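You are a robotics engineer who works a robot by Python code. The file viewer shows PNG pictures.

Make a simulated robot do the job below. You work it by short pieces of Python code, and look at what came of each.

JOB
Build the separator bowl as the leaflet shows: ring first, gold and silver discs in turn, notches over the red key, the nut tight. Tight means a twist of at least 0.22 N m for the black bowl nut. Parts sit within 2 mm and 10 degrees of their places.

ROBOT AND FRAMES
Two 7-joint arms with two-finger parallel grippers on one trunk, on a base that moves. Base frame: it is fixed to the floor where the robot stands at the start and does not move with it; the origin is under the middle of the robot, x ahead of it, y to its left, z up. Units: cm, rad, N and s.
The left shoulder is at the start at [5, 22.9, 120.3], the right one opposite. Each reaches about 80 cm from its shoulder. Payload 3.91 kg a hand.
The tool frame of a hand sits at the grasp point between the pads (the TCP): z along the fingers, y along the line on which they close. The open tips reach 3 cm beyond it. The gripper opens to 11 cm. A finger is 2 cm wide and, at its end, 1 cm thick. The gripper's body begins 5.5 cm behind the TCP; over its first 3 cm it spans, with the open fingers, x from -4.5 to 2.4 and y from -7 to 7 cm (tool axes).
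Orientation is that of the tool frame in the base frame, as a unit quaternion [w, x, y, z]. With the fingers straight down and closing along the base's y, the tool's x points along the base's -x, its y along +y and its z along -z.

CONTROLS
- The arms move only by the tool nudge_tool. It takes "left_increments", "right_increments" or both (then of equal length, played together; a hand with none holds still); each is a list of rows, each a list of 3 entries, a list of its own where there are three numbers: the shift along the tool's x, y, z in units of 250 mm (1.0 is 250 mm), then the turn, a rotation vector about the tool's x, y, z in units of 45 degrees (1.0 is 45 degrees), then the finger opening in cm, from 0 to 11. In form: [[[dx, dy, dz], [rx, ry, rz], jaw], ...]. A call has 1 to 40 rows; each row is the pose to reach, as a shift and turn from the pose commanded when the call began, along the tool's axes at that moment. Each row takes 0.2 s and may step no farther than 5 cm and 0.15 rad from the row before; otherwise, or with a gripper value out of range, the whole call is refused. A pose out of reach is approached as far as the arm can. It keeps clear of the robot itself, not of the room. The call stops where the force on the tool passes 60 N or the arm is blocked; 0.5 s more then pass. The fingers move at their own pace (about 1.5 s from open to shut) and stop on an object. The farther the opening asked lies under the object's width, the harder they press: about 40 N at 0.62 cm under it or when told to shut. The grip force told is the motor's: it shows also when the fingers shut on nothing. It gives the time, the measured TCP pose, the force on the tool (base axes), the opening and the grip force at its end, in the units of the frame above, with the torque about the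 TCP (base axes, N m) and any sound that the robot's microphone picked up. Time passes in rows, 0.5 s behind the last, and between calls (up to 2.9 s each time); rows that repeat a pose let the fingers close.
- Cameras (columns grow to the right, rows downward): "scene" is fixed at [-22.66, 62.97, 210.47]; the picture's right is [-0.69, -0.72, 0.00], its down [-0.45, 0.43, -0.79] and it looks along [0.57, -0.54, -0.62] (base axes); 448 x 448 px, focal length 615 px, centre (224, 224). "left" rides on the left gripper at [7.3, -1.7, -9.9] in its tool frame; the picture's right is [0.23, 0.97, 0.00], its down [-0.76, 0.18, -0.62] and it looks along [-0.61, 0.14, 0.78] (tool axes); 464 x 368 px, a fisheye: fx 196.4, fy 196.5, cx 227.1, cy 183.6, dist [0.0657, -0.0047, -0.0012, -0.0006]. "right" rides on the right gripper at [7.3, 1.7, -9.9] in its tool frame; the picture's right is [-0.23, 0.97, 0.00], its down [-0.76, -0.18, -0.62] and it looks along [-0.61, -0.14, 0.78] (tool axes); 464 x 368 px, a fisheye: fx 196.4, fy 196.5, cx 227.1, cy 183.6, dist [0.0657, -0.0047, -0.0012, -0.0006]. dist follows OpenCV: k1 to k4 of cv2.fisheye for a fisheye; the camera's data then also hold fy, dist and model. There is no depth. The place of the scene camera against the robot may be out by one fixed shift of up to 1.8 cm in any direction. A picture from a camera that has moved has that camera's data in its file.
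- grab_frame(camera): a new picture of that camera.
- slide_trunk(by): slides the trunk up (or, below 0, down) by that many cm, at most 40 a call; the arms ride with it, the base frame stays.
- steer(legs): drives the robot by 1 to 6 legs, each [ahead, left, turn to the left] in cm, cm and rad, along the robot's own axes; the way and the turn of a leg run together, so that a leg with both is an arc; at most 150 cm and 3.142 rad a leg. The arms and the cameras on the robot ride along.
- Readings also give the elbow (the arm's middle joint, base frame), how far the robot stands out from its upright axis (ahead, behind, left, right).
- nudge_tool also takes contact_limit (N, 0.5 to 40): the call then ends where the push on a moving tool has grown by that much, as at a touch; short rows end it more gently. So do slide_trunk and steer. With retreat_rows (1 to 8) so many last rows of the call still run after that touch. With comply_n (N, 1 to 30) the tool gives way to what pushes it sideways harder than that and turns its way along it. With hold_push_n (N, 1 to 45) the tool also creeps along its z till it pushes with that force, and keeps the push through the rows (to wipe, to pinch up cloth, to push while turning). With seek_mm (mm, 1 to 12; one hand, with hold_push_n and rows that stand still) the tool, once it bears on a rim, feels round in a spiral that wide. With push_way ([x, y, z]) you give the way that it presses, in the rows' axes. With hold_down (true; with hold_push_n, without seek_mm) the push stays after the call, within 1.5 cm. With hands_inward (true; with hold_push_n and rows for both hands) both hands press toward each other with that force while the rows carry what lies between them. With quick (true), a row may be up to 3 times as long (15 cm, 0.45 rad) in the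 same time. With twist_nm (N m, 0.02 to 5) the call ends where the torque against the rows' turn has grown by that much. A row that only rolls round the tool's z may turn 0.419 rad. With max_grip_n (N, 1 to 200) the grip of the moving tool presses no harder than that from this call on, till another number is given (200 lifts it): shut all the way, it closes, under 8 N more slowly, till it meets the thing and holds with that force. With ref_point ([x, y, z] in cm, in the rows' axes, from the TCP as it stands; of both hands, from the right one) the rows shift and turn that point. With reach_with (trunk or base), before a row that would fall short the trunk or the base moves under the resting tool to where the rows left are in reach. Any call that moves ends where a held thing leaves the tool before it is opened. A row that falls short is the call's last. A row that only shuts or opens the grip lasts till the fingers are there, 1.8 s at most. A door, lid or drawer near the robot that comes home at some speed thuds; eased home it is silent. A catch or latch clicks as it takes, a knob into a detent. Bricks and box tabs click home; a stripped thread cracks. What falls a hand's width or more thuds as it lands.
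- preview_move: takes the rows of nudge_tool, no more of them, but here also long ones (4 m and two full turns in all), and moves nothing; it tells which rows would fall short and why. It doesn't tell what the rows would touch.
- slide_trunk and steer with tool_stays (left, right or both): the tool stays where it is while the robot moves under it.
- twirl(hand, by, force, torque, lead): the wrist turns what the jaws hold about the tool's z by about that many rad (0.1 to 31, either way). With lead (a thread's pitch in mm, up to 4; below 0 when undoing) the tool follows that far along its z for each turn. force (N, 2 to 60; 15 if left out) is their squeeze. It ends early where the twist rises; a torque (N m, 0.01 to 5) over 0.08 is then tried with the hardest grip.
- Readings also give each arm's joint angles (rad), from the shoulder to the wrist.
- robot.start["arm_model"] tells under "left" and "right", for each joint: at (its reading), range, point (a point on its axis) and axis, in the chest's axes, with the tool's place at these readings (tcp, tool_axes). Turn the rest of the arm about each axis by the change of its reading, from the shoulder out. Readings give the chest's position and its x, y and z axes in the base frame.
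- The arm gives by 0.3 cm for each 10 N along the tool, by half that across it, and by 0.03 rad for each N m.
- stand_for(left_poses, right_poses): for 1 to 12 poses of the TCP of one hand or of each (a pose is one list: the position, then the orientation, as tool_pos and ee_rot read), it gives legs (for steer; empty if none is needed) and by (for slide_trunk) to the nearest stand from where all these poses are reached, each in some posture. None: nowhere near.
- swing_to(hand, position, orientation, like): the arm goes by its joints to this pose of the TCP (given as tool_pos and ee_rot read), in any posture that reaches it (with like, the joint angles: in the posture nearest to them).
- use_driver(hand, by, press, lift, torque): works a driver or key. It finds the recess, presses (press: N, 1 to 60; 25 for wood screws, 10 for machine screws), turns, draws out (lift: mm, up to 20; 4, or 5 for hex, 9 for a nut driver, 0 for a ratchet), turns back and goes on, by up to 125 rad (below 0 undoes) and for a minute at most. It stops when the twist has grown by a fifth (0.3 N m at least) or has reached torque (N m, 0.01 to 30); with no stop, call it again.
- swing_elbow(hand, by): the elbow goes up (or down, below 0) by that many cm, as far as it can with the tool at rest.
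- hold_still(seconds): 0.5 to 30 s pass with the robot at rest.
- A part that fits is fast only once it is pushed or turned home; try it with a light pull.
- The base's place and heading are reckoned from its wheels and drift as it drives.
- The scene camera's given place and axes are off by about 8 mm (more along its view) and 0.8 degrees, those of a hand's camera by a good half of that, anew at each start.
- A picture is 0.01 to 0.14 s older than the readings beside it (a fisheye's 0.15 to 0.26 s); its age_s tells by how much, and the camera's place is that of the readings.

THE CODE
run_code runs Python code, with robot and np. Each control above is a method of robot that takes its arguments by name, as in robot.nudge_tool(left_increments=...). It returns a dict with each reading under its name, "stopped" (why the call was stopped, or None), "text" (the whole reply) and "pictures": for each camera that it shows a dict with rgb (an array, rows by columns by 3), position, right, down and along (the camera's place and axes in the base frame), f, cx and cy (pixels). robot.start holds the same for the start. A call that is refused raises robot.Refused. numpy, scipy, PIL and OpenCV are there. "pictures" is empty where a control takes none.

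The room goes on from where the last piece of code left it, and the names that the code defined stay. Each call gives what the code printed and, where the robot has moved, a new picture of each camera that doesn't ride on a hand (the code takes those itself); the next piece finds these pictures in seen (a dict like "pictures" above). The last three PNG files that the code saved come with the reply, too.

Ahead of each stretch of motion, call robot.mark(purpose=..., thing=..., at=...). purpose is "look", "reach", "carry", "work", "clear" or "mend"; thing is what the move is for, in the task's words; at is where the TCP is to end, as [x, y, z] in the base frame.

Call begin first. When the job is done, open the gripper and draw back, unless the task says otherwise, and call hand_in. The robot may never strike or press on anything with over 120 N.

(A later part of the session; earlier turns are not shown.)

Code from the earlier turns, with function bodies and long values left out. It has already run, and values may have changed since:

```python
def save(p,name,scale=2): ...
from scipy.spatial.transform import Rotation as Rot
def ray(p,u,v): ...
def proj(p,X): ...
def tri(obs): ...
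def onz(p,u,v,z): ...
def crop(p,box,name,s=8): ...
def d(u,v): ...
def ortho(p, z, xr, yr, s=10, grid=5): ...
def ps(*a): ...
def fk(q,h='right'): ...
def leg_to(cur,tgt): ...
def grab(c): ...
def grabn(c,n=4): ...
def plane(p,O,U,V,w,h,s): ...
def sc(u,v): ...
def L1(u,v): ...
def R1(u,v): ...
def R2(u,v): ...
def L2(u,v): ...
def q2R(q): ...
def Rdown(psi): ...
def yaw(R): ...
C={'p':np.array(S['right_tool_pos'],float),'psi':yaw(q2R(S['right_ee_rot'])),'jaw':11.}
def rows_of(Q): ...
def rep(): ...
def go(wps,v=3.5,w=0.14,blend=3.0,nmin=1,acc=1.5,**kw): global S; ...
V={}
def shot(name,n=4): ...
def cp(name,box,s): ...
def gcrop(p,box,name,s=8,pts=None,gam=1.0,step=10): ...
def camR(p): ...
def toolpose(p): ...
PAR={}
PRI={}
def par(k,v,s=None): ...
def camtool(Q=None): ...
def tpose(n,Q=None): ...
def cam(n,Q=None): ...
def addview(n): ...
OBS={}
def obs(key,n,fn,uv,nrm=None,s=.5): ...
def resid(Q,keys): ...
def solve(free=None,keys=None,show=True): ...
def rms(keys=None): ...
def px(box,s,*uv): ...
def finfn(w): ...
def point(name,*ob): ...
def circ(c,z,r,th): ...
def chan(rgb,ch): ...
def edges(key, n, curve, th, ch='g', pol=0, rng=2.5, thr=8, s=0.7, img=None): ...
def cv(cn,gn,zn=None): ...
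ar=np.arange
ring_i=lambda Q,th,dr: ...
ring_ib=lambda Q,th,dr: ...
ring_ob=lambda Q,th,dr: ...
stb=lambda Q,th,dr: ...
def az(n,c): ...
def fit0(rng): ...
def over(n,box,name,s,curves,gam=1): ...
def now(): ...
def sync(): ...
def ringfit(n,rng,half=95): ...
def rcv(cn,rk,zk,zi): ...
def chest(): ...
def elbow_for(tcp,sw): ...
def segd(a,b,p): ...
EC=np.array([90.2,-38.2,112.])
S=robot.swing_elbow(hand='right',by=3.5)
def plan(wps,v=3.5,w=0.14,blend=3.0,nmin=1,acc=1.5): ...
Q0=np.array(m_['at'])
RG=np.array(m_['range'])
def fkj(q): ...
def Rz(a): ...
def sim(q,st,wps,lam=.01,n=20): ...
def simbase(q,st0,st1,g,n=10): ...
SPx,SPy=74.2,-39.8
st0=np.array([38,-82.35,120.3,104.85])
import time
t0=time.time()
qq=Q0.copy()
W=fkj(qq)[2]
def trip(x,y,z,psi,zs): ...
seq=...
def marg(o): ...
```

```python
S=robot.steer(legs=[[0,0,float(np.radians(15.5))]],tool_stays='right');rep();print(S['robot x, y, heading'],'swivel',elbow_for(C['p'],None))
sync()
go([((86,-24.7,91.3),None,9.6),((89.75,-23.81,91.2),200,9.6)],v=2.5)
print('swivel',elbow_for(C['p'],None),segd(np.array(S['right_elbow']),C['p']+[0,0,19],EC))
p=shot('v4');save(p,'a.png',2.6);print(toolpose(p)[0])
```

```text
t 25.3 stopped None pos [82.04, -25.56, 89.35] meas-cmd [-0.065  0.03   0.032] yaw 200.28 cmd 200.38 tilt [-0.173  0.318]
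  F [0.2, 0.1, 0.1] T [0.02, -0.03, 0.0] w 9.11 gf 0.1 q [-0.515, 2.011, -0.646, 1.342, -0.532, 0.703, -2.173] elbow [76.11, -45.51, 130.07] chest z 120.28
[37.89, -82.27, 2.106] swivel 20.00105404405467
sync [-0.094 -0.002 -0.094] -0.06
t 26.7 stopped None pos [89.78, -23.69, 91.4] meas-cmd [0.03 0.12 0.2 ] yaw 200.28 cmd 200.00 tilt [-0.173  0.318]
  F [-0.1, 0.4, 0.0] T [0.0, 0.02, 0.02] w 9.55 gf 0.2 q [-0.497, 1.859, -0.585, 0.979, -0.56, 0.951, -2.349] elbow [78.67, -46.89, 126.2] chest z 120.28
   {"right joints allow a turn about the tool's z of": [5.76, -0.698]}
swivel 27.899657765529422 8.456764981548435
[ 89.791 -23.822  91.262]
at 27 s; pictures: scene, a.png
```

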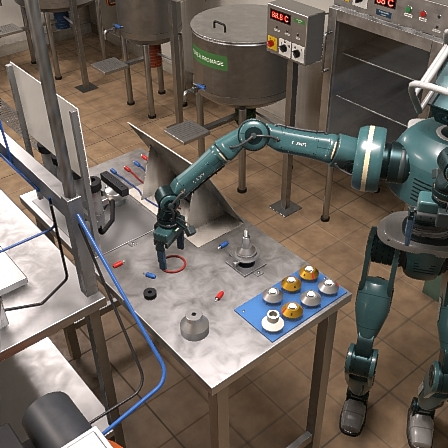

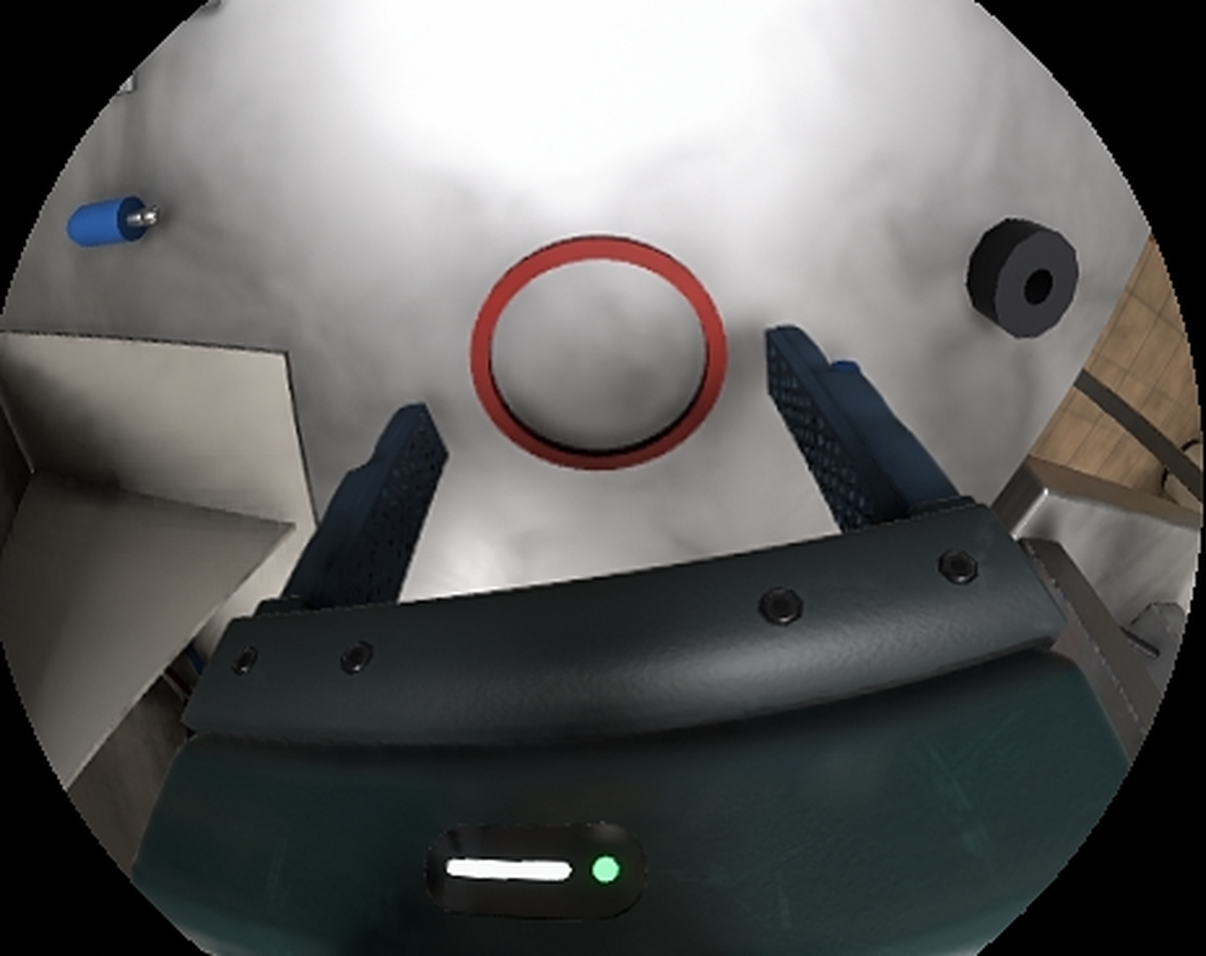

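```python
addview('v4');par('rc4',PAR['rc2'])
def ringfit(n,cn,rng,half=95):
    a=az(n,PAR[cn])
    edges('ro'+n,n,rcv(cn,'ro','ro',1),a+180+ar(-half,half+1,12),'G',1,rng,20);edges('ri'+n,n,rcv(cn,'ri','ro',1),a+ar(-55,56,10),'G',-1,rng,20)
    edges('rib'+n,n,rcv(cn,'ri','rb',0),a+180+ar(-60,61,12),'G',-1,rng,20);edges('rob'+n,n,rcv(cn,'ro','rb',0),a+ar(-40,41,10),'G',1,rng,20)
    ks=[k+n for k in('ro','ri','rib','rob') if k+n in OBS];solve([cn],ks);rms(ks)
ringfit('v4','rc4',5);ringfit('v4','rc4',2)
C['tl']=np.eye(3)
def sync(q=False):
    t,R=now();dy=(yaw(R)-C['psi']+180)%360-180
    if not q: print('sync',t-C['p'],round(dy,2),'tilt',np.degrees(R[:2,2]))
    C['p']=t.copy();C['psi']+=dy;C['tl']=R@Rdown(C['psi']).T
def rows_of(Q):
    R0=C['tl']@Rdown(C['psi']);out=[];n=len(Q);tv=Rot.from_matrix(C['tl']).as_rotvec()
    for i,q in enumerate(Q):
        assert abs(q[3]-C['psi'])<179
        Rq=Rot.from_rotvec(tv*max(0,1-(i+1)/min(n,3))).as_matrix()@Rdown(q[3])
        out.append([[float(x) for x in R0.T@(q[:3]-C['p'])/25],[float(x) for x in Rot.from_matrix(R0.T@Rq).as_rotvec()/(np.pi/4)],float(q[4])])
    return out
def run(Q,**kw):
    global S
    rows=rows_of(Q)
    pv=robot.preview_move(right_increments=rows)['text']
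    if 'every row is in reach' not in pv: raise RuntimeError(pv)
    S=robot.nudge_tool(right_increments=rows,**kw)
    C['p']=Q[-1,:3].copy();C['psi']=Q[-1,3];C['jaw']=Q[-1,4];C['tl']=np.eye(3)
    rep()
    if S['stopped']: sync()
    return S
def go(wps,v=3.5,w=0.14,blend=3.0,nmin=1,acc=1.5,**kw): return run(plan(wps,v,w,blend,nmin,acc),**kw)
def zrows(xy,zs,psi=None,jaw=None):
    return np.array([[xy[0],xy[1],z,C['psi'] if psi is None else psi,C['jaw'] if jaw is None else jaw] for z in zs])
sync()
if np.linalg.norm(PAR['rc4']-C['p'][:2])<1:
    robot.mark(purpose='reach',thing='ring',at=[*map(float,PAR['rc4']),88.9])
    run(zrows(PAR['rc4'],np.r_[90.9,90.4,89.9,89.5,89.3,ar(89.2,88.45,-.08)],200,9.0),contact_limit=3)
    print(now()[0]);p=shot('v5');save(p,'a.png',2.6)
```

```text
rc4 [ 89.902 -23.692] +- [0.013 0.016]
{'rov4': 0.41, 'riv4': 0.15, 'ribv4': 0.39, 'robv4': 0.22}
rc4 [ 89.904 -23.692] +- [0.012 0.016]
{'rov4': 0.45, 'riv4': 0.21, 'ribv4': 0.43, 'robv4': 0.29}
sync [ 0.041 -0.012  0.062] 0.31 tilt [-0.088  0.18 ]
t 29.9 stopped stopped in row 13 (right hand): the force on the tool changed by as much as was asked; the commanded pose now lies on the row's line, as far along as the tool got pos [89.78, -23.72, 89.07] meas-cmd [-0.124 -0.028  0.59 ] yaw 199.81 cmd 200.00 tilt [-0.039  0.226]
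  F [0.5, 0.7, 0.7] T [-0.02, -0.03, 0.01] w 8.94 gf 0.1 q [-0.628, 1.792, -0.415, 0.929, -0.63, 0.949, -2.323] elbow [78.87, -46.65, 123.85] chest z 120.28
   {"right joints allow a turn about the tool's z of": [5.76, -0.698], 'stopped in row 13 (right hand)': "the force on the tool changed by as much as was asked; the commanded pose now lies on the row's line, as far along as the tool got"}
sync [-0.06   0.025  0.477] -0.14 tilt [-0.05  0.2 ]
[ 89.844 -23.667  88.957]
at 30 s; pictures: scene, a.png
```

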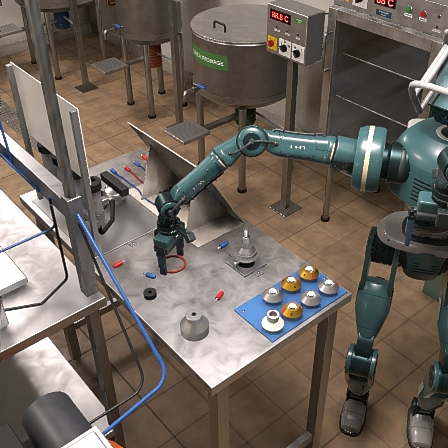

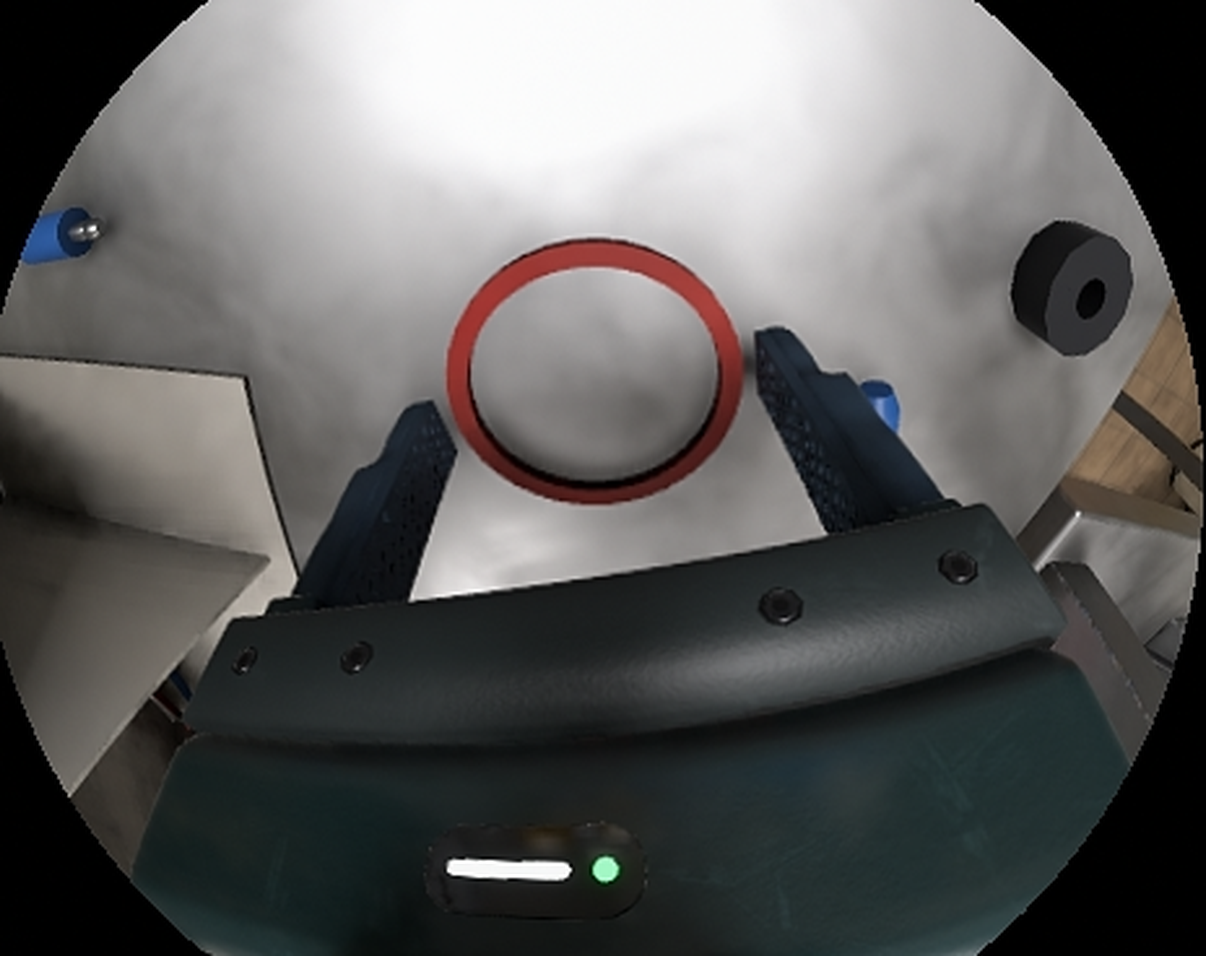

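```python
def sync(q=False,tilt=False):
    t,R=now();dy=(yaw(R)-C['psi']+180)%360-180
    if not q: print('sync',t-C['p'],round(dy,2),'tilt',np.degrees(R[:2,2]))
    C['p']=t.copy()
    if abs(dy)>.7: C['psi']+=dy
    C['tl']=R@Rdown(yaw(R)).T if tilt else np.eye(3)
C['tl']=np.eye(3)
run(zrows(C['p'],[C['p'][2]+.07]*5,None,0),max_grip_n=10)
p=shot('v6');save(p,'a.png',2.6)
```

```text
t 31.6 stopped None pos [89.78, -23.73, 89.08] meas-cmd [-0.064 -0.063  0.053] yaw 199.81 cmd 199.86 tilt [-0.039  0.226]
  F [0.7, -0.4, -0.9] T [-0.02, 0.0, -0.01] w 8.04 gf 9.2 q [-0.628, 1.792, -0.417, 0.93, -0.63, 0.948, -2.323] elbow [78.87, -46.65, 123.85] chest z 120.28
   {'left_mean force': [0.19, 0.0, 0.14], 'right_mean force': [-0.11, 0.0, 0.34], "right joints allow a turn about the tool's z of": [5.76, -0.698]}
at 32 s; pictures: scene, a.png
```

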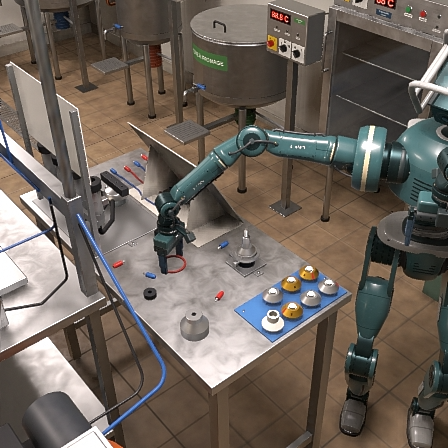

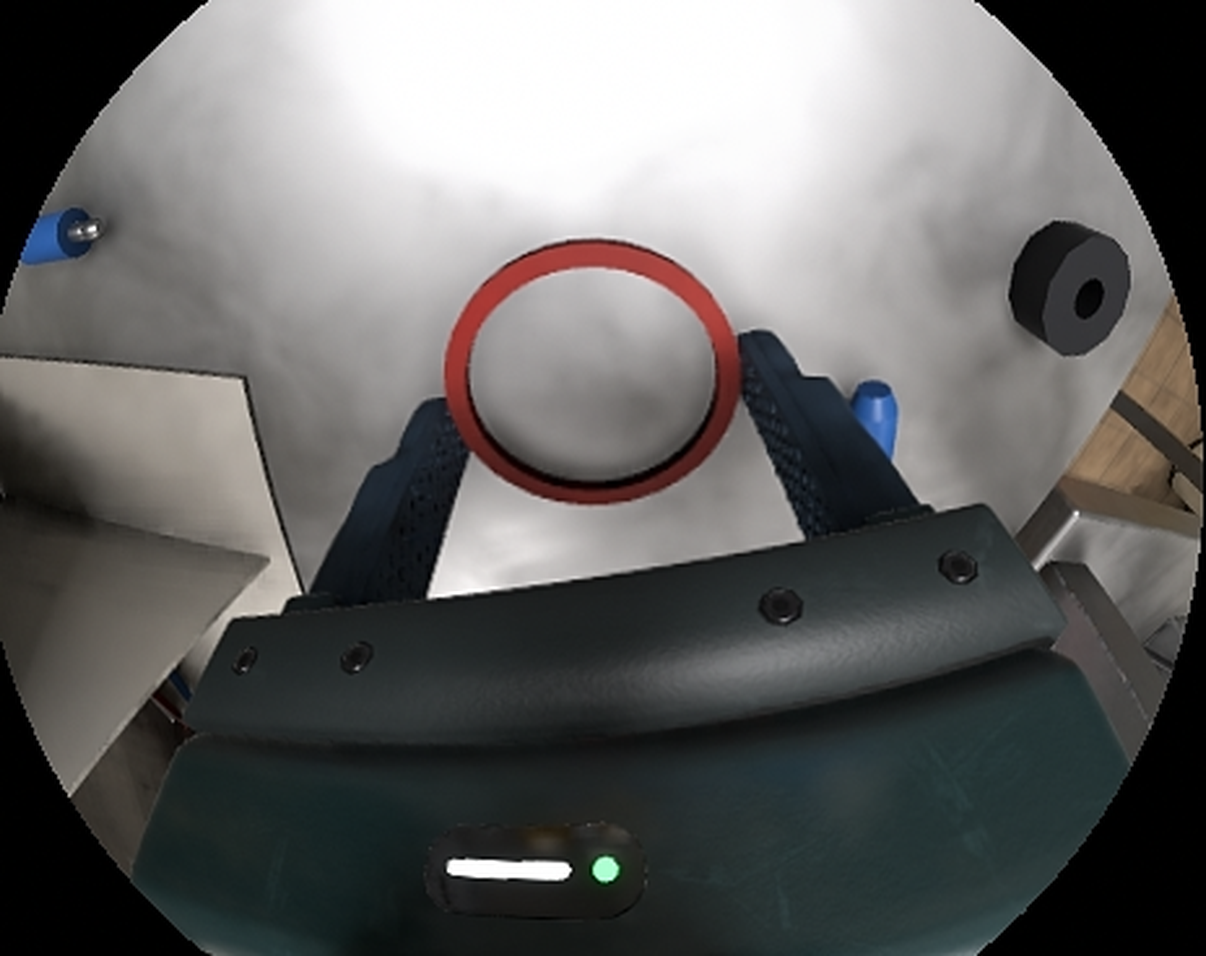

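```python
def simswing(q,st,g,zt):
    q=np.array(q,float)
    for i in range(300):
        x,R,P_,J=fkj(q);nv=np.linalg.svd(J)[2][-1];z=P_[3][2]+st[2]
        if abs(z-zt)<.3: break
        dz=fkj(q+.01*nv)[2][3][2]-P_[3][2];q=q+.02*nv*np.sign(dz*(zt-z));q=sim(q,st,[g],n=1)[0][0]
    return q
stR=np.array([37.9,-82.3,120.3,120.7])
o=sim(S['right_joint angles'],stR,[(88,-24.5,95,205),(82,-30,103.8,220),(SPx,SPy,103.8,235)]);print(o)
def trip(x,y,z,psi,zs): return [(x,y,z+6,psi),(x,y,z,psi),(x,y,z+4,psi),(SPx-4,SPy,103.5,220),(SPx,SPy,103.5,220),(SPx,SPy,zs,220),(SPx,SPy,103.5,220)]
seq={'ring':[(SPx,SPy,94,235),(SPx,SPy,103.5,235)],'g2':trip(57.5,-41,89.5,220,95),'s1':trip(58,-33.5,89.5,220,95),'g3':trip(57,-48.5,89.5,220,95),'s3':trip(50,-48,89.5,220,95),'g1':trip(51,-33,89.5,220,95),'top':trip(51,-26,92,220,98)}
g=(SPx,SPy,103.8,235)
for zt in (120,115):
  q1=simswing(o[-1][0],stR,g,zt);print(zt,q1)
  for sx,sy,h in [(59,-76,120),(59,-76,105),(60,-77,95),(62,-78,88)]:
    c=np.array([sx,sy,120.3])-Rz(h)@[5,-22.9,0];st=np.r_[c,h]
    q=simbase(q1,stR,st,g);s=str(q)
    for k,w in seq.items():
        oo=sim(q,st,w,n=8);q=oo[-1][0];s+='\n      %s cl%.1f e%.1f %s; %s %s'%(k,min(x[2] for x in oo),max(x[3] for x in oo),marg(oo),oo[1][1].round(0),q.round(2))
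    print((sx,sy,h),c[:2].round(0),s)
```

```text
[(array([-0.325,  1.987, -0.781,  1.134, -0.509,  0.932, -2.404]), array([ 77.393, -47.294, 130.496]), np.float64(8.0), np.float64(0.0)), (array([-0.026,  2.341, -0.998,  1.604, -0.499,  0.876, -2.551]), array([ 74.357, -52.963, 140.646]), np.float64(11.4), np.float64(0.0)), (array([ 0.144,  2.546, -1.085,  2.141, -0.651,  0.663, -2.585]), array([ 72.563, -58.867, 144.852]), np.float64(15.8), np.float64(1.3))]
120 [ 1.595  2.202 -1.494  2.14  -1.531  1.66  -2.056]
(59, -76, 120) [ 42. -92.] [ 1.58   1.836 -1.498  1.875 -1.549  1.65  -1.968]
      ring cl15.0 e0.0 6:0.37; [ 88. -66. 120.] [ 1.58  1.84 -1.51  1.88 -1.55  1.64 -1.97]
      g2 cl15.2 e0.0 6:0.36; [ 82. -55. 119.] [ 1.59  1.84 -1.51  1.88 -1.55  1.64 -1.71]
      s1 cl15.2 e0.0 6:0.36; [ 79. -53. 118.] [ 1.6   1.84 -1.52  1.88 -1.56  1.65 -1.71]
      g3 cl15.2 e0.0 4:0.20; [ 84. -57. 119.] [ 1.61  1.84 -1.53  1.88 -1.56  1.65 -1.71]
      s3 cl15.2 e0.0 4:0.27; [ 78. -52. 118.] [ 1.63  1.84 -1.55  1.88 -1.56  1.65 -1.71]
      g1 cl15.1 e0.0 6:0.35; [ 75. -49. 117.] [ 1.65  1.84 -1.56  1.88 -1.56  1.66 -1.71]
      top cl15.8 e0.0 6:0.35; [ 71. -47. 118.] [ 1.66  1.84 -1.57  1.88 -1.57  1.66 -1.71]
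(59, -76, 105) [ 38. -87.] [ 1.579  1.575 -1.499  1.875 -1.547  1.647 -1.968]
      ring cl15.0 e0.0 6:0.37; [ 88. -66. 120.] [ 1.57  1.58 -1.5   1.88 -1.55  1.64 -1.97]
      g2 cl15.1 e0.0 6:0.37; [ 82. -56. 117.] [ 1.58  1.58 -1.51  1.88 -1.55  1.64 -1.71]
      s1 cl15.1 e0.0 6:0.37; [ 80. -53. 116.] [ 1.59  1.58 -1.52  1.88 -1.55  1.64 -1.71]
      g3 cl15.1 e0.0 4:0.20; [ 84. -58. 117.] [ 1.6   1.58 -1.53  1.88 -1.55  1.64 -1.71]
      s3 cl15.1 e0.0 4:0.27; [ 79. -53. 116.] [ 1.61  1.58 -1.54  1.88 -1.55  1.64 -1.71]
      g1 cl15.1 e0.0 6:0.37; [ 75. -50. 116.] [ 1.62  1.58 -1.55  1.88 -1.55  1.64 -1.71]
      top cl15.8 e0.0 6:0.37; [ 71. -48. 117.] [ 1.63  1.58 -1.56  1.88 -1.55  1.64 -1.71]
(60, -77, 95) [ 38. -84.] [ 1.579  1.356 -1.501  1.851 -1.548  1.645 -1.948]
      ring cl14.9 e0.0 6:0.37; [ 89. -66. 120.] [ 1.57  1.36 -1.5   1.85 -1.55  1.64 -1.95]
      g2 cl15.0 e0.0 6:0.37; [ 83. -56. 115.] [ 1.58  1.36 -1.51  1.85 -1.55  1.64 -1.69]
      s1 cl15.0 e0.0 6:0.37; [ 80. -53. 115.] [ 1.58  1.36 -1.51  1.85 -1.55  1.64 -1.69]
      g3 cl15.0 e0.0 4:0.24; [ 84. -58. 116.] [ 1.59  1.36 -1.52  1.85 -1.55  1.63 -1.69]
      s3 cl15.0 e0.0 4:0.31; [ 79. -53. 114.] [ 1.6   1.36 -1.54  1.85 -1.55  1.63 -1.69]
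      g1 cl15.0 e0.0 6:0.38; [ 75. -50. 115.] [ 1.61  1.36 -1.55  1.85 -1.55  1.63 -1.69]
      top cl15.7 e0.0 6:0.38; [ 71. -48. 116.] [ 1.61  1.36 -1.55  1.85 -1.54  1.63 -1.69]
(62, -78, 88) [ 39. -82.] [ 1.58   1.173 -1.503  1.839 -1.547  1.643 -1.899]
      ring cl14.5 e0.0 6:0.37; [ 90. -65. 120.] [ 1.57  1.17 -1.51  1.84 -1.55  1.64 -1.9 ]
      g2 cl14.7 e0.0 6:0.37; [ 83. -56. 115.] [ 1.58  1.17 -1.51  1.84 -1.55  1.64 -1.64]
      s1 cl14.7 e0.0 6:0.37; [ 80. -53. 115.] [ 1.58  1.17 -1.51  1.84 -1.55  1.63 -1.64]
      g3 cl14.7 e0.0 4:0.28; [ 85. -58. 114.] [ 1.59  1.17 -1.52  1.84 -1.55  1.63 -1.64]
      s3 cl14.7 e0.0 4:0.37; [ 79. -53. 114.] [ 1.6   1.17 -1.54  1.84 -1.54  1.63 -1.64]
      g1 cl14.7 e0.0 6:0.38; [ 75. -50. 115.] [ 1.61  1.17 -1.54  1.84 -1.54  1.62 -1.64]
      top cl15.4 e0.0 6:0.38; [ 70. -48. 116.] [ 1.61  1.17 -1.55  1.84 -1.54  1.62 -1.64]
115 [ 1.873  2.2   -1.624  2.14  -1.618  1.828 -2.056]
(59, -76, 120) [ 42. -92.] [ 1.877  1.84  -1.724  1.875 -1.605  1.73  -1.969]
      ring cl15.0 e0.0 6:0.29; [ 88. -66. 118.] [ 1.87  1.84 -1.73  1.88 -1.61  1.72 -1.97]
      g2 cl15.1 e0.0 6:0.28; [ 82. -55. 120.] [ 1.89  1.84 -1.75  1.88 -1.61  1.73 -1.71]
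      s1 cl15.1 e0.0 6:0.27; [ 79. -52. 120.] [ 1.92  1.84 -1.77  1.88 -1.62  1.73 -1.71]
      g3 cl15.1 e0.0 4:0.20; [ 84. -57. 120.] [ 1.94  1.84 -1.78  1.88 -1.62  1.74 -1.71]
      s3 cl15.1 e0.0 6:0.26; [ 78. -51. 120.] [ 1.98  1.85 -1.81  1.88 -1.63  1.75 -1.71]
      g1 cl15.1 e0.0 6:0.24; [ 74. -49. 121.] [ 2.02  1.85 -1.84  1.88 -1.64  1.76 -1.71]
      top cl15.6 e0.0 6:0.23; [ 70. -47. 121.] [ 2.08  1.85 -1.88  1.88 -1.65  1.78 -1.71]
(59, -76, 105) [ 38. -87.] [ 1.859  1.575 -1.779  1.875 -1.548  1.648 -1.968]
      ring cl15.0 e0.0 6:0.37; [ 88. -66. 120.] [ 1.86  1.58 -1.78  1.88 -1.55  1.64 -1.97]
      g2 cl15.1 e0.0 6:0.37; [ 82. -55. 119.] [ 1.87  1.58 -1.8   1.88 -1.55  1.64 -1.71]
      s1 cl15.1 e0.0 6:0.37; [ 79. -52. 119.] [ 1.88  1.58 -1.81  1.88 -1.55  1.64 -1.71]
      g3 cl15.1 e0.0 4:0.20; [ 84. -57. 119.] [ 1.9   1.58 -1.83  1.88 -1.55  1.64 -1.71]
      s3 cl15.1 e0.0 4:0.27; [ 78. -51. 119.] [ 1.92  1.58 -1.85  1.88 -1.55  1.64 -1.71]
      g1 cl15.1 e0.0 6:0.37; [ 74. -49. 120.] [ 1.95  1.58 -1.88  1.88 -1.55  1.64 -1.71]
      top cl15.8 e0.0 6:0.37; [ 70. -47. 120.] [ 1.98  1.58 -1.91  1.88 -1.55  1.64 -1.71]
(60, -77, 95) [ 38. -84.] [ 1.835  1.352 -1.795  1.851 -1.507  1.589 -1.95 ]
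      ring cl14.9 e0.0 6:0.43; [ 89. -66. 122.] [ 1.83  1.35 -1.8   1.85 -1.51  1.58 -1.95]
      g2 cl15.1 e0.0 6:0.43; [ 82. -55. 119.] [ 1.84  1.35 -1.81  1.85 -1.51  1.58 -1.69]
      s1 cl15.1 e0.0 6:0.43; [ 79. -52. 119.] [ 1.85  1.35 -1.82  1.85 -1.51  1.58 -1.69]
      g3 cl15.1 e0.0 4:0.24; [ 84. -57. 119.] [ 1.86  1.35 -1.83  1.85 -1.51  1.57 -1.69]
      s3 cl15.1 e0.0 4:0.31; [ 78. -52. 119.] [ 1.88  1.35 -1.85  1.85 -1.5   1.57 -1.69]
      g1 cl15.1 e0.0 6:0.44; [ 74. -49. 119.] [ 1.89  1.35 -1.87  1.85 -1.5   1.57 -1.69]
      top cl15.9 e0.0 6:0.45; [ 70. -48. 119.] [ 1.91  1.35 -1.89  1.85 -1.5   1.56 -1.69]
(62, -78, 88) [ 39. -82.] [ 1.814  1.166 -1.792  1.839 -1.478  1.549 -1.904]
      ring cl14.6 e0.0 6:0.47; [ 90. -65. 123.] [ 1.81  1.17 -1.8   1.84 -1.48  1.54 -1.9 ]
      g2 cl14.8 e0.0 6:0.47; [ 82. -55. 119.] [ 1.82  1.17 -1.81  1.84 -1.48  1.54 -1.64]
      s1 cl14.8 e0.0 6:0.47; [ 79. -52. 118.] [ 1.82  1.16 -1.81  1.84 -1.48  1.54 -1.64]
      g3 cl14.8 e0.0 4:0.28; [ 84. -56. 119.] [ 1.83  1.16 -1.82  1.84 -1.47  1.53 -1.64]
      s3 cl14.8 e0.0 4:0.37; [ 78. -51. 119.] [ 1.85  1.16 -1.84  1.84 -1.47  1.53 -1.64]
      g1 cl14.8 e0.0 6:0.49; [ 74. -49. 119.] [ 1.86  1.16 -1.86  1.84 -1.47  1.52 -1.64]
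      top cl15.7 e0.0 6:0.49; [ 70. -48. 119.] [ 1.87  1.16 -1.87  1.84 -1.46  1.52 -1.64]
at 32 s; pictures: none, as the robot has not moved
```

```python
robot.mark(purpose='carry',thing='ring',at=[74.2,-39.8,94.1])
go([((89.3,-23.9,94),202,None),((80,-28,103),220,None),((71,-31,104),235,None)],v=3.5)
p=shot('v7');save(p,'a.png',2.0)
if S['stopped'] is None and S['right_width']>7.8:
    S=robot.swing_elbow(hand='right',by=float(118-S['right_elbow'][2]));rep()
    x,y,h=S['robot x, y, heading']
    S=robot.steer(legs=[leg_to((x,y,h),(x+3.3,y-8.8,h))]);rep();print(S['robot x, y, heading'])
    sync();p=shot('v8');save(p,'b.png',2.6)
```

```text
t 34.2 stopped None pos [70.98, -31.03, 103.97] meas-cmd [-0.02 -0.03 -0.03] yaw 234.62 cmd 235.00 tilt [-0.049 -0.154]
  F [-0.9, 0.2, 0.4] T [0.01, 0.01, 0.0] w 8.04 gf 10.0 q [0.044, 2.363, -0.756, 1.892, -0.791, 0.862, -2.318] elbow [74.66, -54.38, 141.24] chest z 120.25
   {"right joints allow a turn about the tool's z of": [5.585, -0.873]}
t 37.1 stopped None pos [71.0, -31.03, 103.98] meas-cmd [ 0.   -0.03 -0.02] yaw 234.51 cmd 235.00 tilt [-0.204 -0.105]
  F [-0.5, -0.4, -0.5] T [0.01, 0.01, -0.01] w 8.04 gf 9.5 q [1.78, 1.876, -1.635, 1.894, -1.585, 1.717, -1.974] elbow [84.85, -57.3, 118.7] chest z 120.28
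t 38.7 stopped None pos [74.37, -39.92, 103.82] meas-cmd [ 3.37 -8.92 -0.18] yaw 234.51 cmd 235.00 tilt [-0.204 -0.105]
  F [0.3, 0.0, -1.3] T [-0.03, 0.0, 0.0] w 8.04 gf 9.7 q [1.775, 1.876, -1.634, 1.894, -1.583, 1.716, -1.974] elbow [88.29, -66.21, 118.7] chest z 120.14
[41.42, -91.2, 2.103]
sync [ 3.25  -9.056 -0.189] -0.44 tilt [-0.181 -0.133]
at 39 s; pictures: scene, a.png, b.png
```

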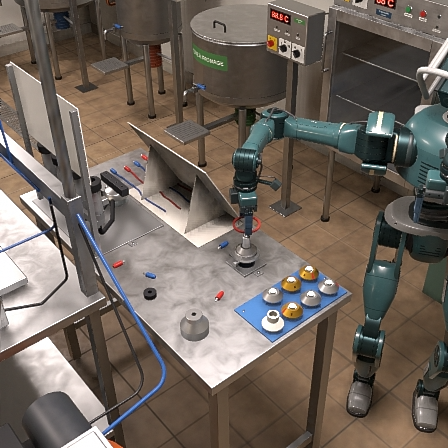

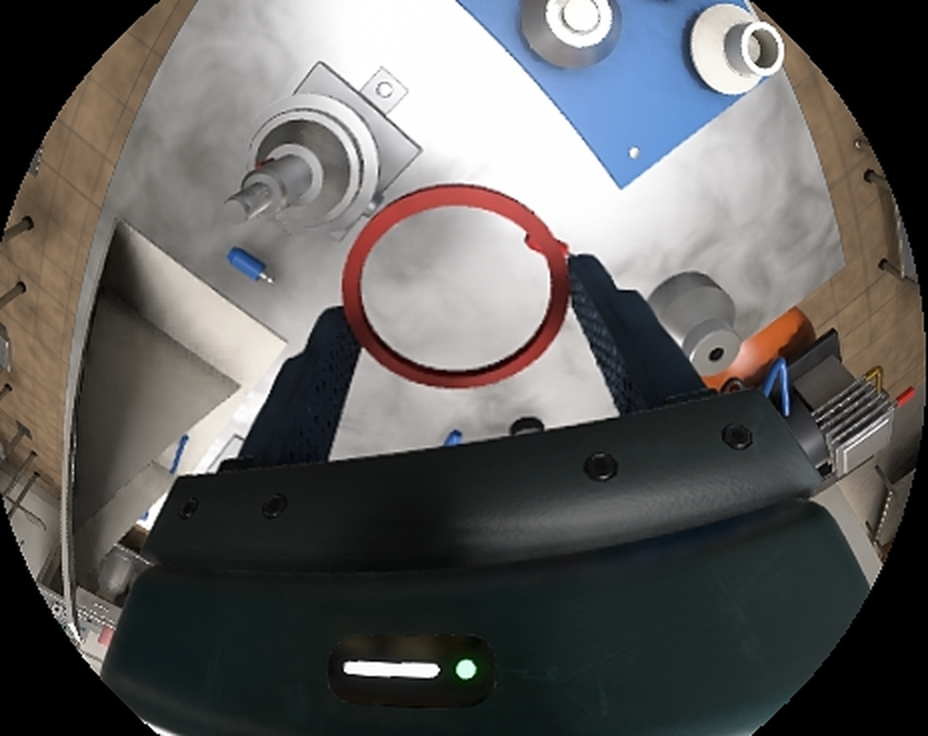

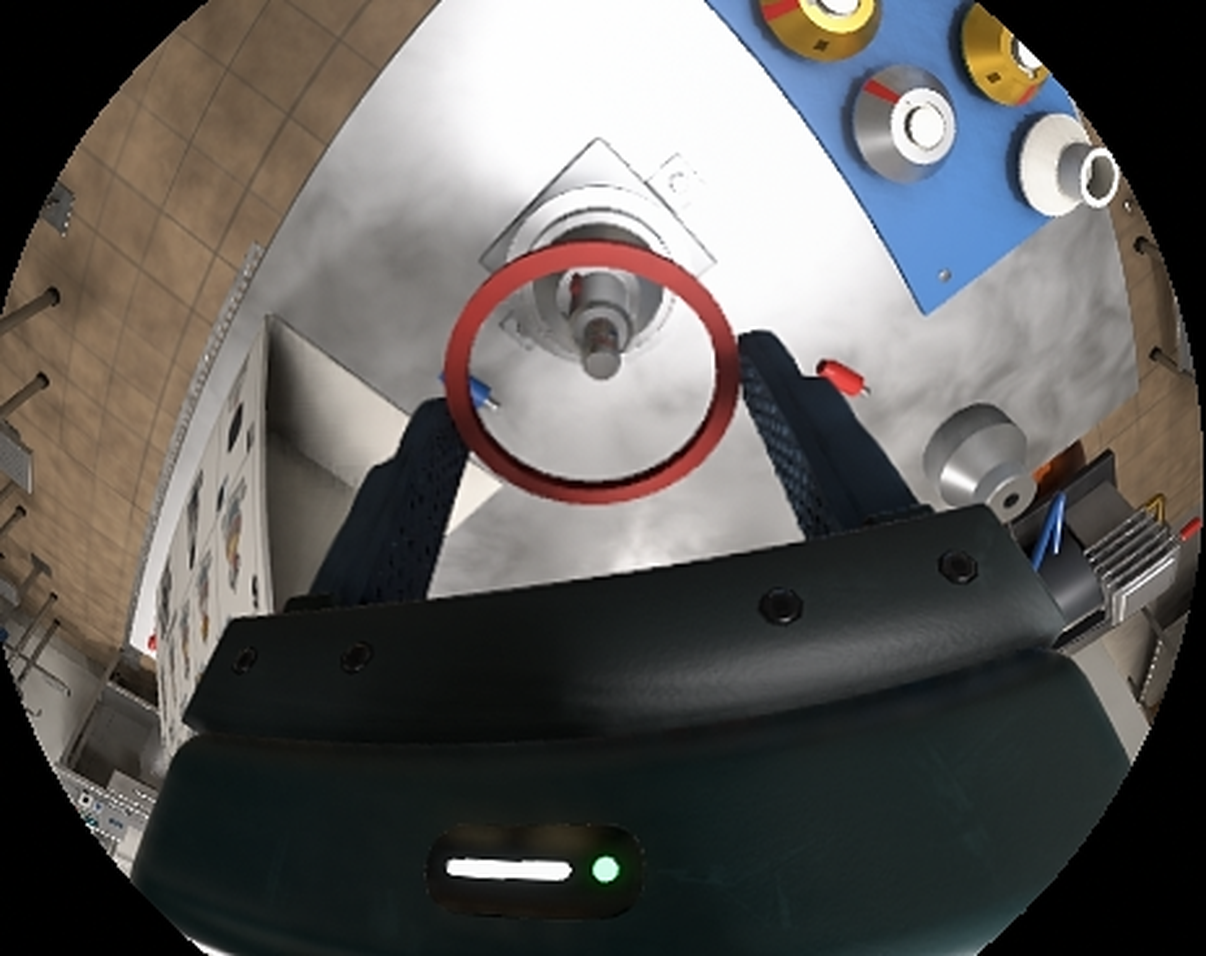

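```python
FR={n:'fA' for n in ['v0','v1','v2','v3','v3b','v3c']};FR.update({n:'fR' for n in ['v4','v5','v6','v7']})
par('fA',[0,0,0],[.4,.4,.005]);par('fR',[0,0,0],[.3,.3,.003])
def tpose(n,Q=None):
    Q=Q or PAR
    if 'T' not in V[n]: V[n]['T']=toolpose(V[n])
    t,R=V[n]['T']
    if 'd'+n in Q: e=Q['d'+n];t=t+e[:3];R=Rot.from_rotvec(e[3:]).as_matrix()@R
    if n in FR:
        f=Q[FR[n]];c_,s_=np.cos(f[2]),np.sin(f[2]);M=np.array([[c_,-s_,0],[s_,c_,0],[0,0,1]]);o=np.array([74.2,-39.8,0])
        t=o+M@(t-o)+[f[0],f[1],0];R=M@R
    return t,R
for n in ['v5','v7','v8']: addview(n)
over('v7',(100,20,220,150),'a.png',8,[cv('sp','fl'),cv('sp','cb')]);over('v8',(170,45,290,165),'b.png',8,[cv('sp','fl'),cv('sp','cb')]);
gcrop(V['v7'],(335,0,400,55),'c.png',14,gam=1.5);
```

```text
at 39 s; pictures: a.png, b.png, c.png
```

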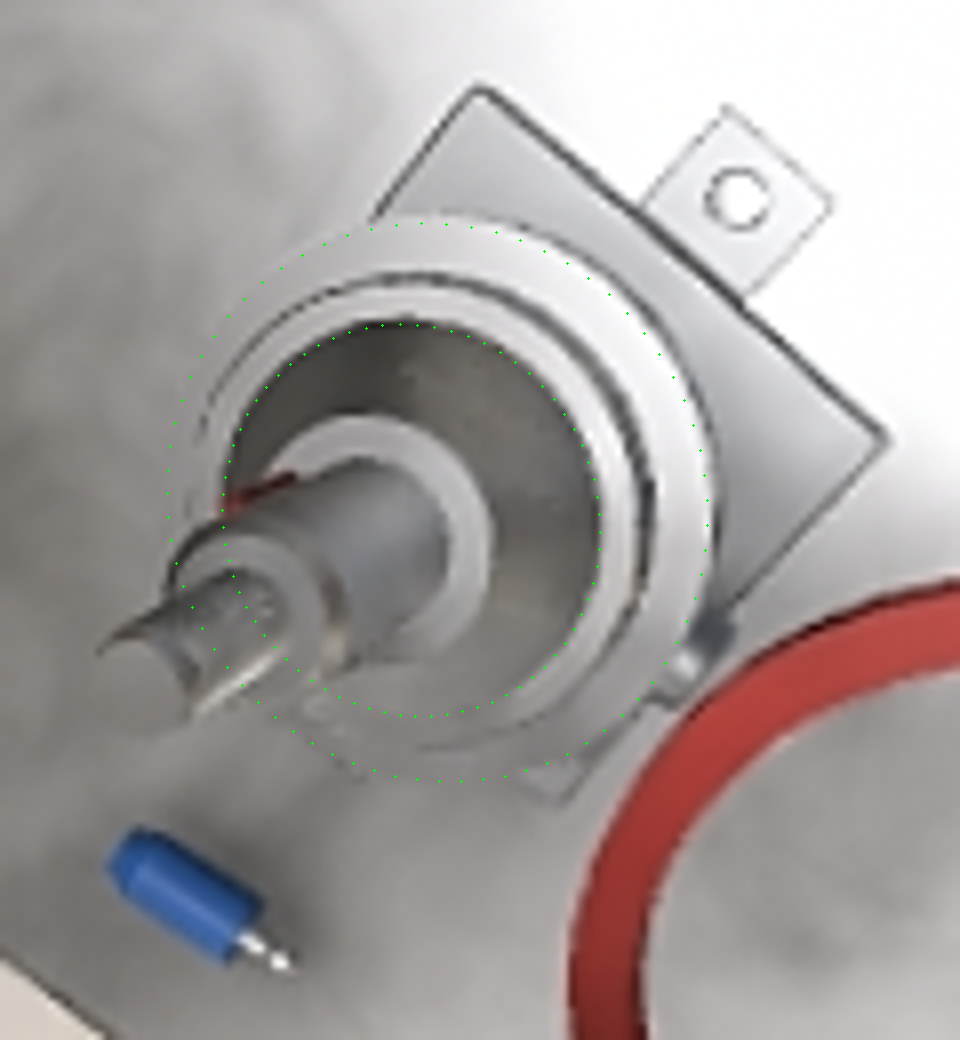

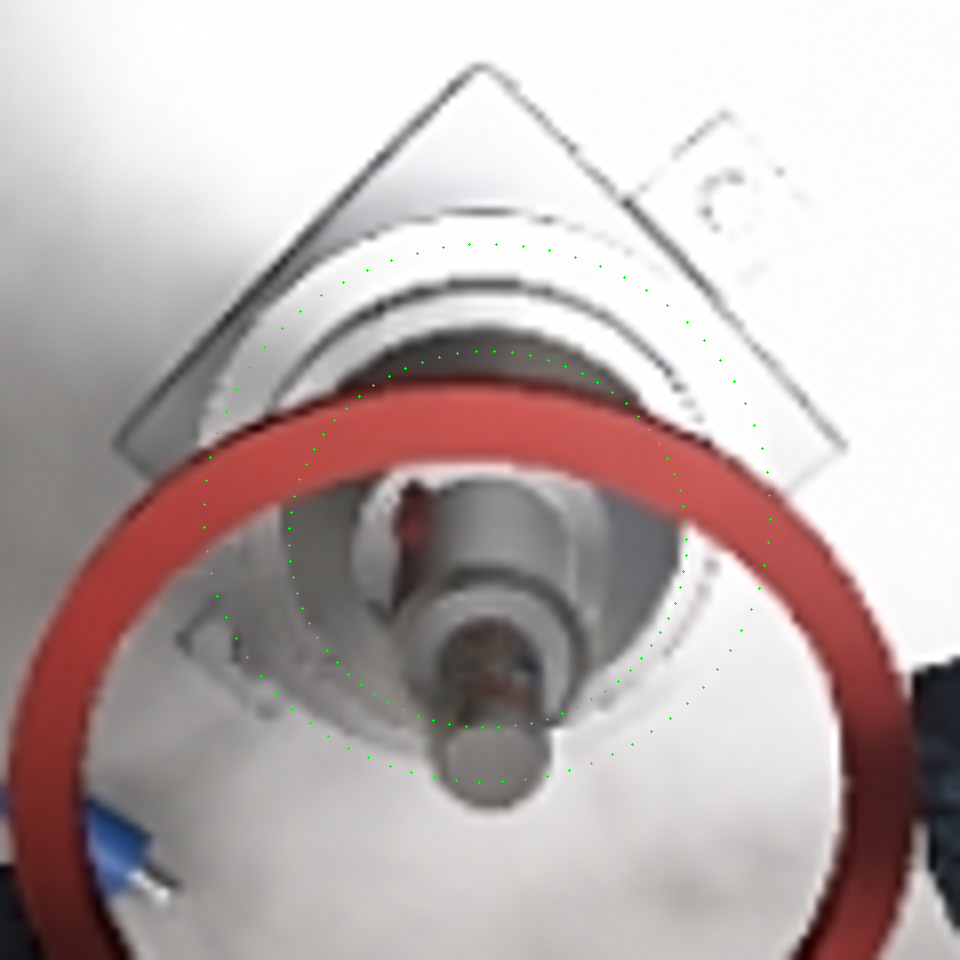

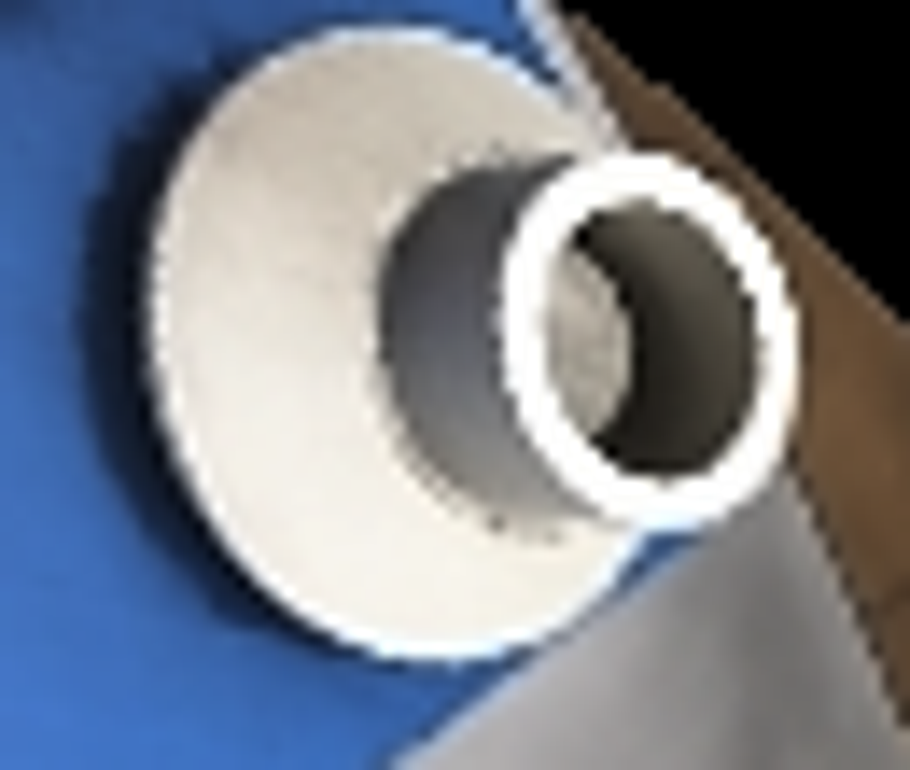

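```python
def pobs(name,n,uv,s=.5): obs(name+n,n,(lambda Q:Q[name]),uv,s=s)
b7=lambda *u:px((100,20),8,*u);b8=lambda *u:px((170,45),8,*u);b1=lambda *u:px((175,65),7,*u)
point('screw2',('v1',b1((617,245))),('v7',b7((737,199))),('v8',b8((730,203))))
point('tab2',('v1',b1((637,176))),('v7',b7((725,105))),('v8',b8((727,111))))
pobs('pc1','v7',b7((479,85)));pobs('pc1','v8',b8((482,62)));pobs('pc2','v8',b8((114,444)));pobs('pc3','v7',b7((890,438)));pobs('pc3','v8',b8((848,446)))
pobs('plug','v7',b7((280,962)));pobs('plug','v8',b8((162,890)));pobs('plug','v4',px((0,0),2.6,(151,214)),.7);pobs('plug','v5',px((0,0),2.6,(94,227)),.8);pobs('tab','v8',b8((270,717)))
for k in ['topv1','topv0']: OBS.pop(k)
PAR.pop('top');par('tp',[.5,99.4])
tf=lambda Q:np.r_[Q['sp'],Q['tp'][1]]
obs('topv1','v1',tf,b1((352,703)));obs('topv0','v0',tf,px((135,85),11,(241,622)));obs('topv8','v8',tf,b8((491,766)));obs('topv7','v7',tf,b7((138,685)),s=1)
PRI['rb']=(np.array([85.96]),np.array([.05]))
ringfit('v5','rc4',3)
solve(show=['fA','fR','sp'])
def basefit(n,spec,rng=2):
    for k,th in spec.items():
        f,pol={'fl':(cv('sp','fl'),-1),'stb':(stb,1),'stt':(cv('sp','stt'),-1),'cb':(cv('sp','cb'),1),'ct':(cv('sp','ctp'),-1)}[k]
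        edges(k+n,n,f,th,'g',pol,rng)
basefit('v7',{'fl':ar(90,200,10),'cb':ar(90,270,10),'ct':ar(80,250,12)})
basefit('v8',{'cb':np.r_[ar(205,290,10),ar(110,151,10)],'ct':ar(300,350,12)})
# ring in hand (tool frame)
par('rh',[0,0,2.6,0,0],[1,.03,.06,.02,.005])
def inhand(cn,rf,zf):
    def f(Q,th,dr):
        c=Q[cn];X=circ([0,0],0,rf(Q)+dr,th);X[:,2]=c[2]+zf(Q)+X[:,0]*c[3]+X[:,1]*c[4];X[:,:2]+=c[:2]-zf(Q)*c[3:5];return X
    return f
ah=13
for _ in range(2):
    edges('rho',None,inhand('rh',lambda Q:Q['ro'][0],lambda Q:0),ah+180+ar(-60,61,10),'G',1,2.5,20,img='v8')
    edges('rhi',None,inhand('rh',lambda Q:Q['ri'][0],lambda Q:0),ah+ar(-55,56,10),'G',-1,2.5,20,img='v8')
    edges('rhib',None,inhand('rh',lambda Q:Q['ri'][0],lambda Q:Q['ro'][1]-Q['rb'][0]),ah+180+ar(-60,61,10),'G',-1,2.5,20,img='v8')
    solve(show=False)
solve(show=['ct','cr','fin','fA','fR','sp','fl','stt','cb','ctp','tp','ro','ri','rb','rh','dv7','dv8','dv4','dv5','pc1','pc2','pc3','screw','screw2']);rms()
over('v8',(170,45,290,200),'b.png',7,[cv('sp','fl'),cv('sp','cb'),cv('sp','tp'),cv('sp','ctp')]);
```

```text
rc4 [ 89.634 -23.721] +- [0.024 0.018]
{'rov5': 0.2, 'riv5': 0.22, 'ribv5': 0.05}
sp [ 73.895 -40.128] +- [0.073 0.069]
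fA [-0.159 -0.201  0.001] +- [0.078 0.081 0.004]
fR [-0.123 -0.222 -0.002] +- [0.073 0.086 0.003]
ct [-0.295 -0.165  0.214] +- [0.065 0.036 0.108]
cr [ 0.004 -0.004  0.002] +- [0.002 0.002 0.002]
fin [0.959 3.005 0.171] +- [0.017 0.048 0.048]
screw [ 79.625 -40.659  86.479] +- [0.081 0.087 0.103]
pc1 [ 69.165 -44.21   86.425] +- [0.086 0.083 0.224]
pc2 [ 78.087 -44.812  86.34 ] +- [0.203 0.095 0.573]
pc3 [ 69.715 -35.336  86.484] +- [0.09  0.1   0.231]
ro [ 4.072 86.404] +- [0.03  0.057]
ri [3.471] +- [0.025]
rb [85.947] +- [0.046]
sp [ 73.909 -40.116] +- [0.068 0.064]
fl [ 4.209 90.92 ] +- [0.028 0.103]
cb [ 2.845 91.741] +- [0.015 0.098]
ctp [ 1.707 93.163] +- [0.02  0.107]
stt [ 3.393 92.023] +- [0.036 0.198]
dv4 [-0.179 -0.021 -0.016 -0.     0.    -0.   ] +- [0.069 0.032 0.034 0.001 0.001 0.001]
fA [-0.147 -0.203  0.001] +- [0.074 0.078 0.004]
fR [-0.122 -0.253 -0.002] +- [0.066 0.068 0.003]
dv5 [ 0.073  0.009  0.036  0.    -0.     0.   ] +- [0.062 0.031 0.04  0.001 0.001 0.001]
dv7 [ 0.009  0.007 -0.016  0.    -0.    -0.   ] +- [0.038 0.039 0.04  0.001 0.001 0.001]
dv8 [ 0.004  0.006  0.008  0.    -0.     0.   ] +- [0.04  0.04  0.039 0.001 0.001 0.001]
screw2 [ 68.217 -39.727  86.328] +- [0.087 0.085 0.234]
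tp [-434.391   99.562] +- [0.   0.12]
rh [ 0.316 -0.009  2.563  0.003  0.002] +- [0.045 0.02  0.055 0.013 0.005]
{'fin2': 0.21, 'screwv1': 0.1, 'screwv2': 0.25, 'screwv0': 0.08, 'tabv1': 0.03, 'tabv2': 0.17, 'easelv1': 0.24, 'easelv2': 0.03, 'easelv0': 0.32, 'plugv1': 0.58, 'plugv2': 0.36, 'pc1v1': 0.38, 'pc1v0': 0.38, 'pc2v1': 0.12, 'pc2v0': 0.17, 'pc3v1': 0.21, 'pc3v0': 0.19, 'rov1': 0.18, 'riv1': 0.13, 'ribv1': 0.1, 'robv1': 0.08, 'rov2': 0.13, 'riv2': 0.08, 'ribv2': 0.1, 'robv2': 0.12, 'flv1': 0.31, 'flv0': 0.28, 'flv2': 0.12, 'stbv2': 0.08, 'stbv1': 0.16, 'sttv1': 0.19, 'cbv1': 0.13, 'cbv0': 0.25, 'cbv2': 0.16, 'ctv1': 0.18, 'ctv0': 0.28, 'ctv2': 0.37, 'screwv3': 0.19, 'screwv3c': 0.13, 'r2i': 0.19, 'r2ob': 0.15, 'r2o': 0.4, 'rov4': 0.1, 'riv4': 0.05, 'ribv4': 0.13, 'robv4': 0.1, 'screw2v1': 0.13, 'screw2v7': 0.08, 'screw2v8': 0.09, 'tab2v1': 0.6, 'tab2v7': 0.28, 'tab2v8': 0.22, 'pc1v7': 0.09, 'pc1v8': 0.41, 'pc2v8': 0.18, 'pc3v7': 0.21, 'pc3v8': 0.14, 'plugv7': 0.42, 'plugv8': 0.53, 'plugv4': 0.41, 'plugv5': 0.13, 'tabv8': 0.27, 'topv1': 0.17, 'topv0': 0.06, 'topv8': 0.07, 'topv7': 0.28, 'rov5': 0.16, 'riv5': 0.21, 'ribv5': 0.1, 'flv7': 0.13, 'cbv7': 0.09, 'ctv7': 0.12, 'cbv8': 0.53, 'ctv8': 0.79, 'rho': 0.17, 'rhi': 0.21, 'rhib': 0.1}
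at 39 s; pictures: b.png
```

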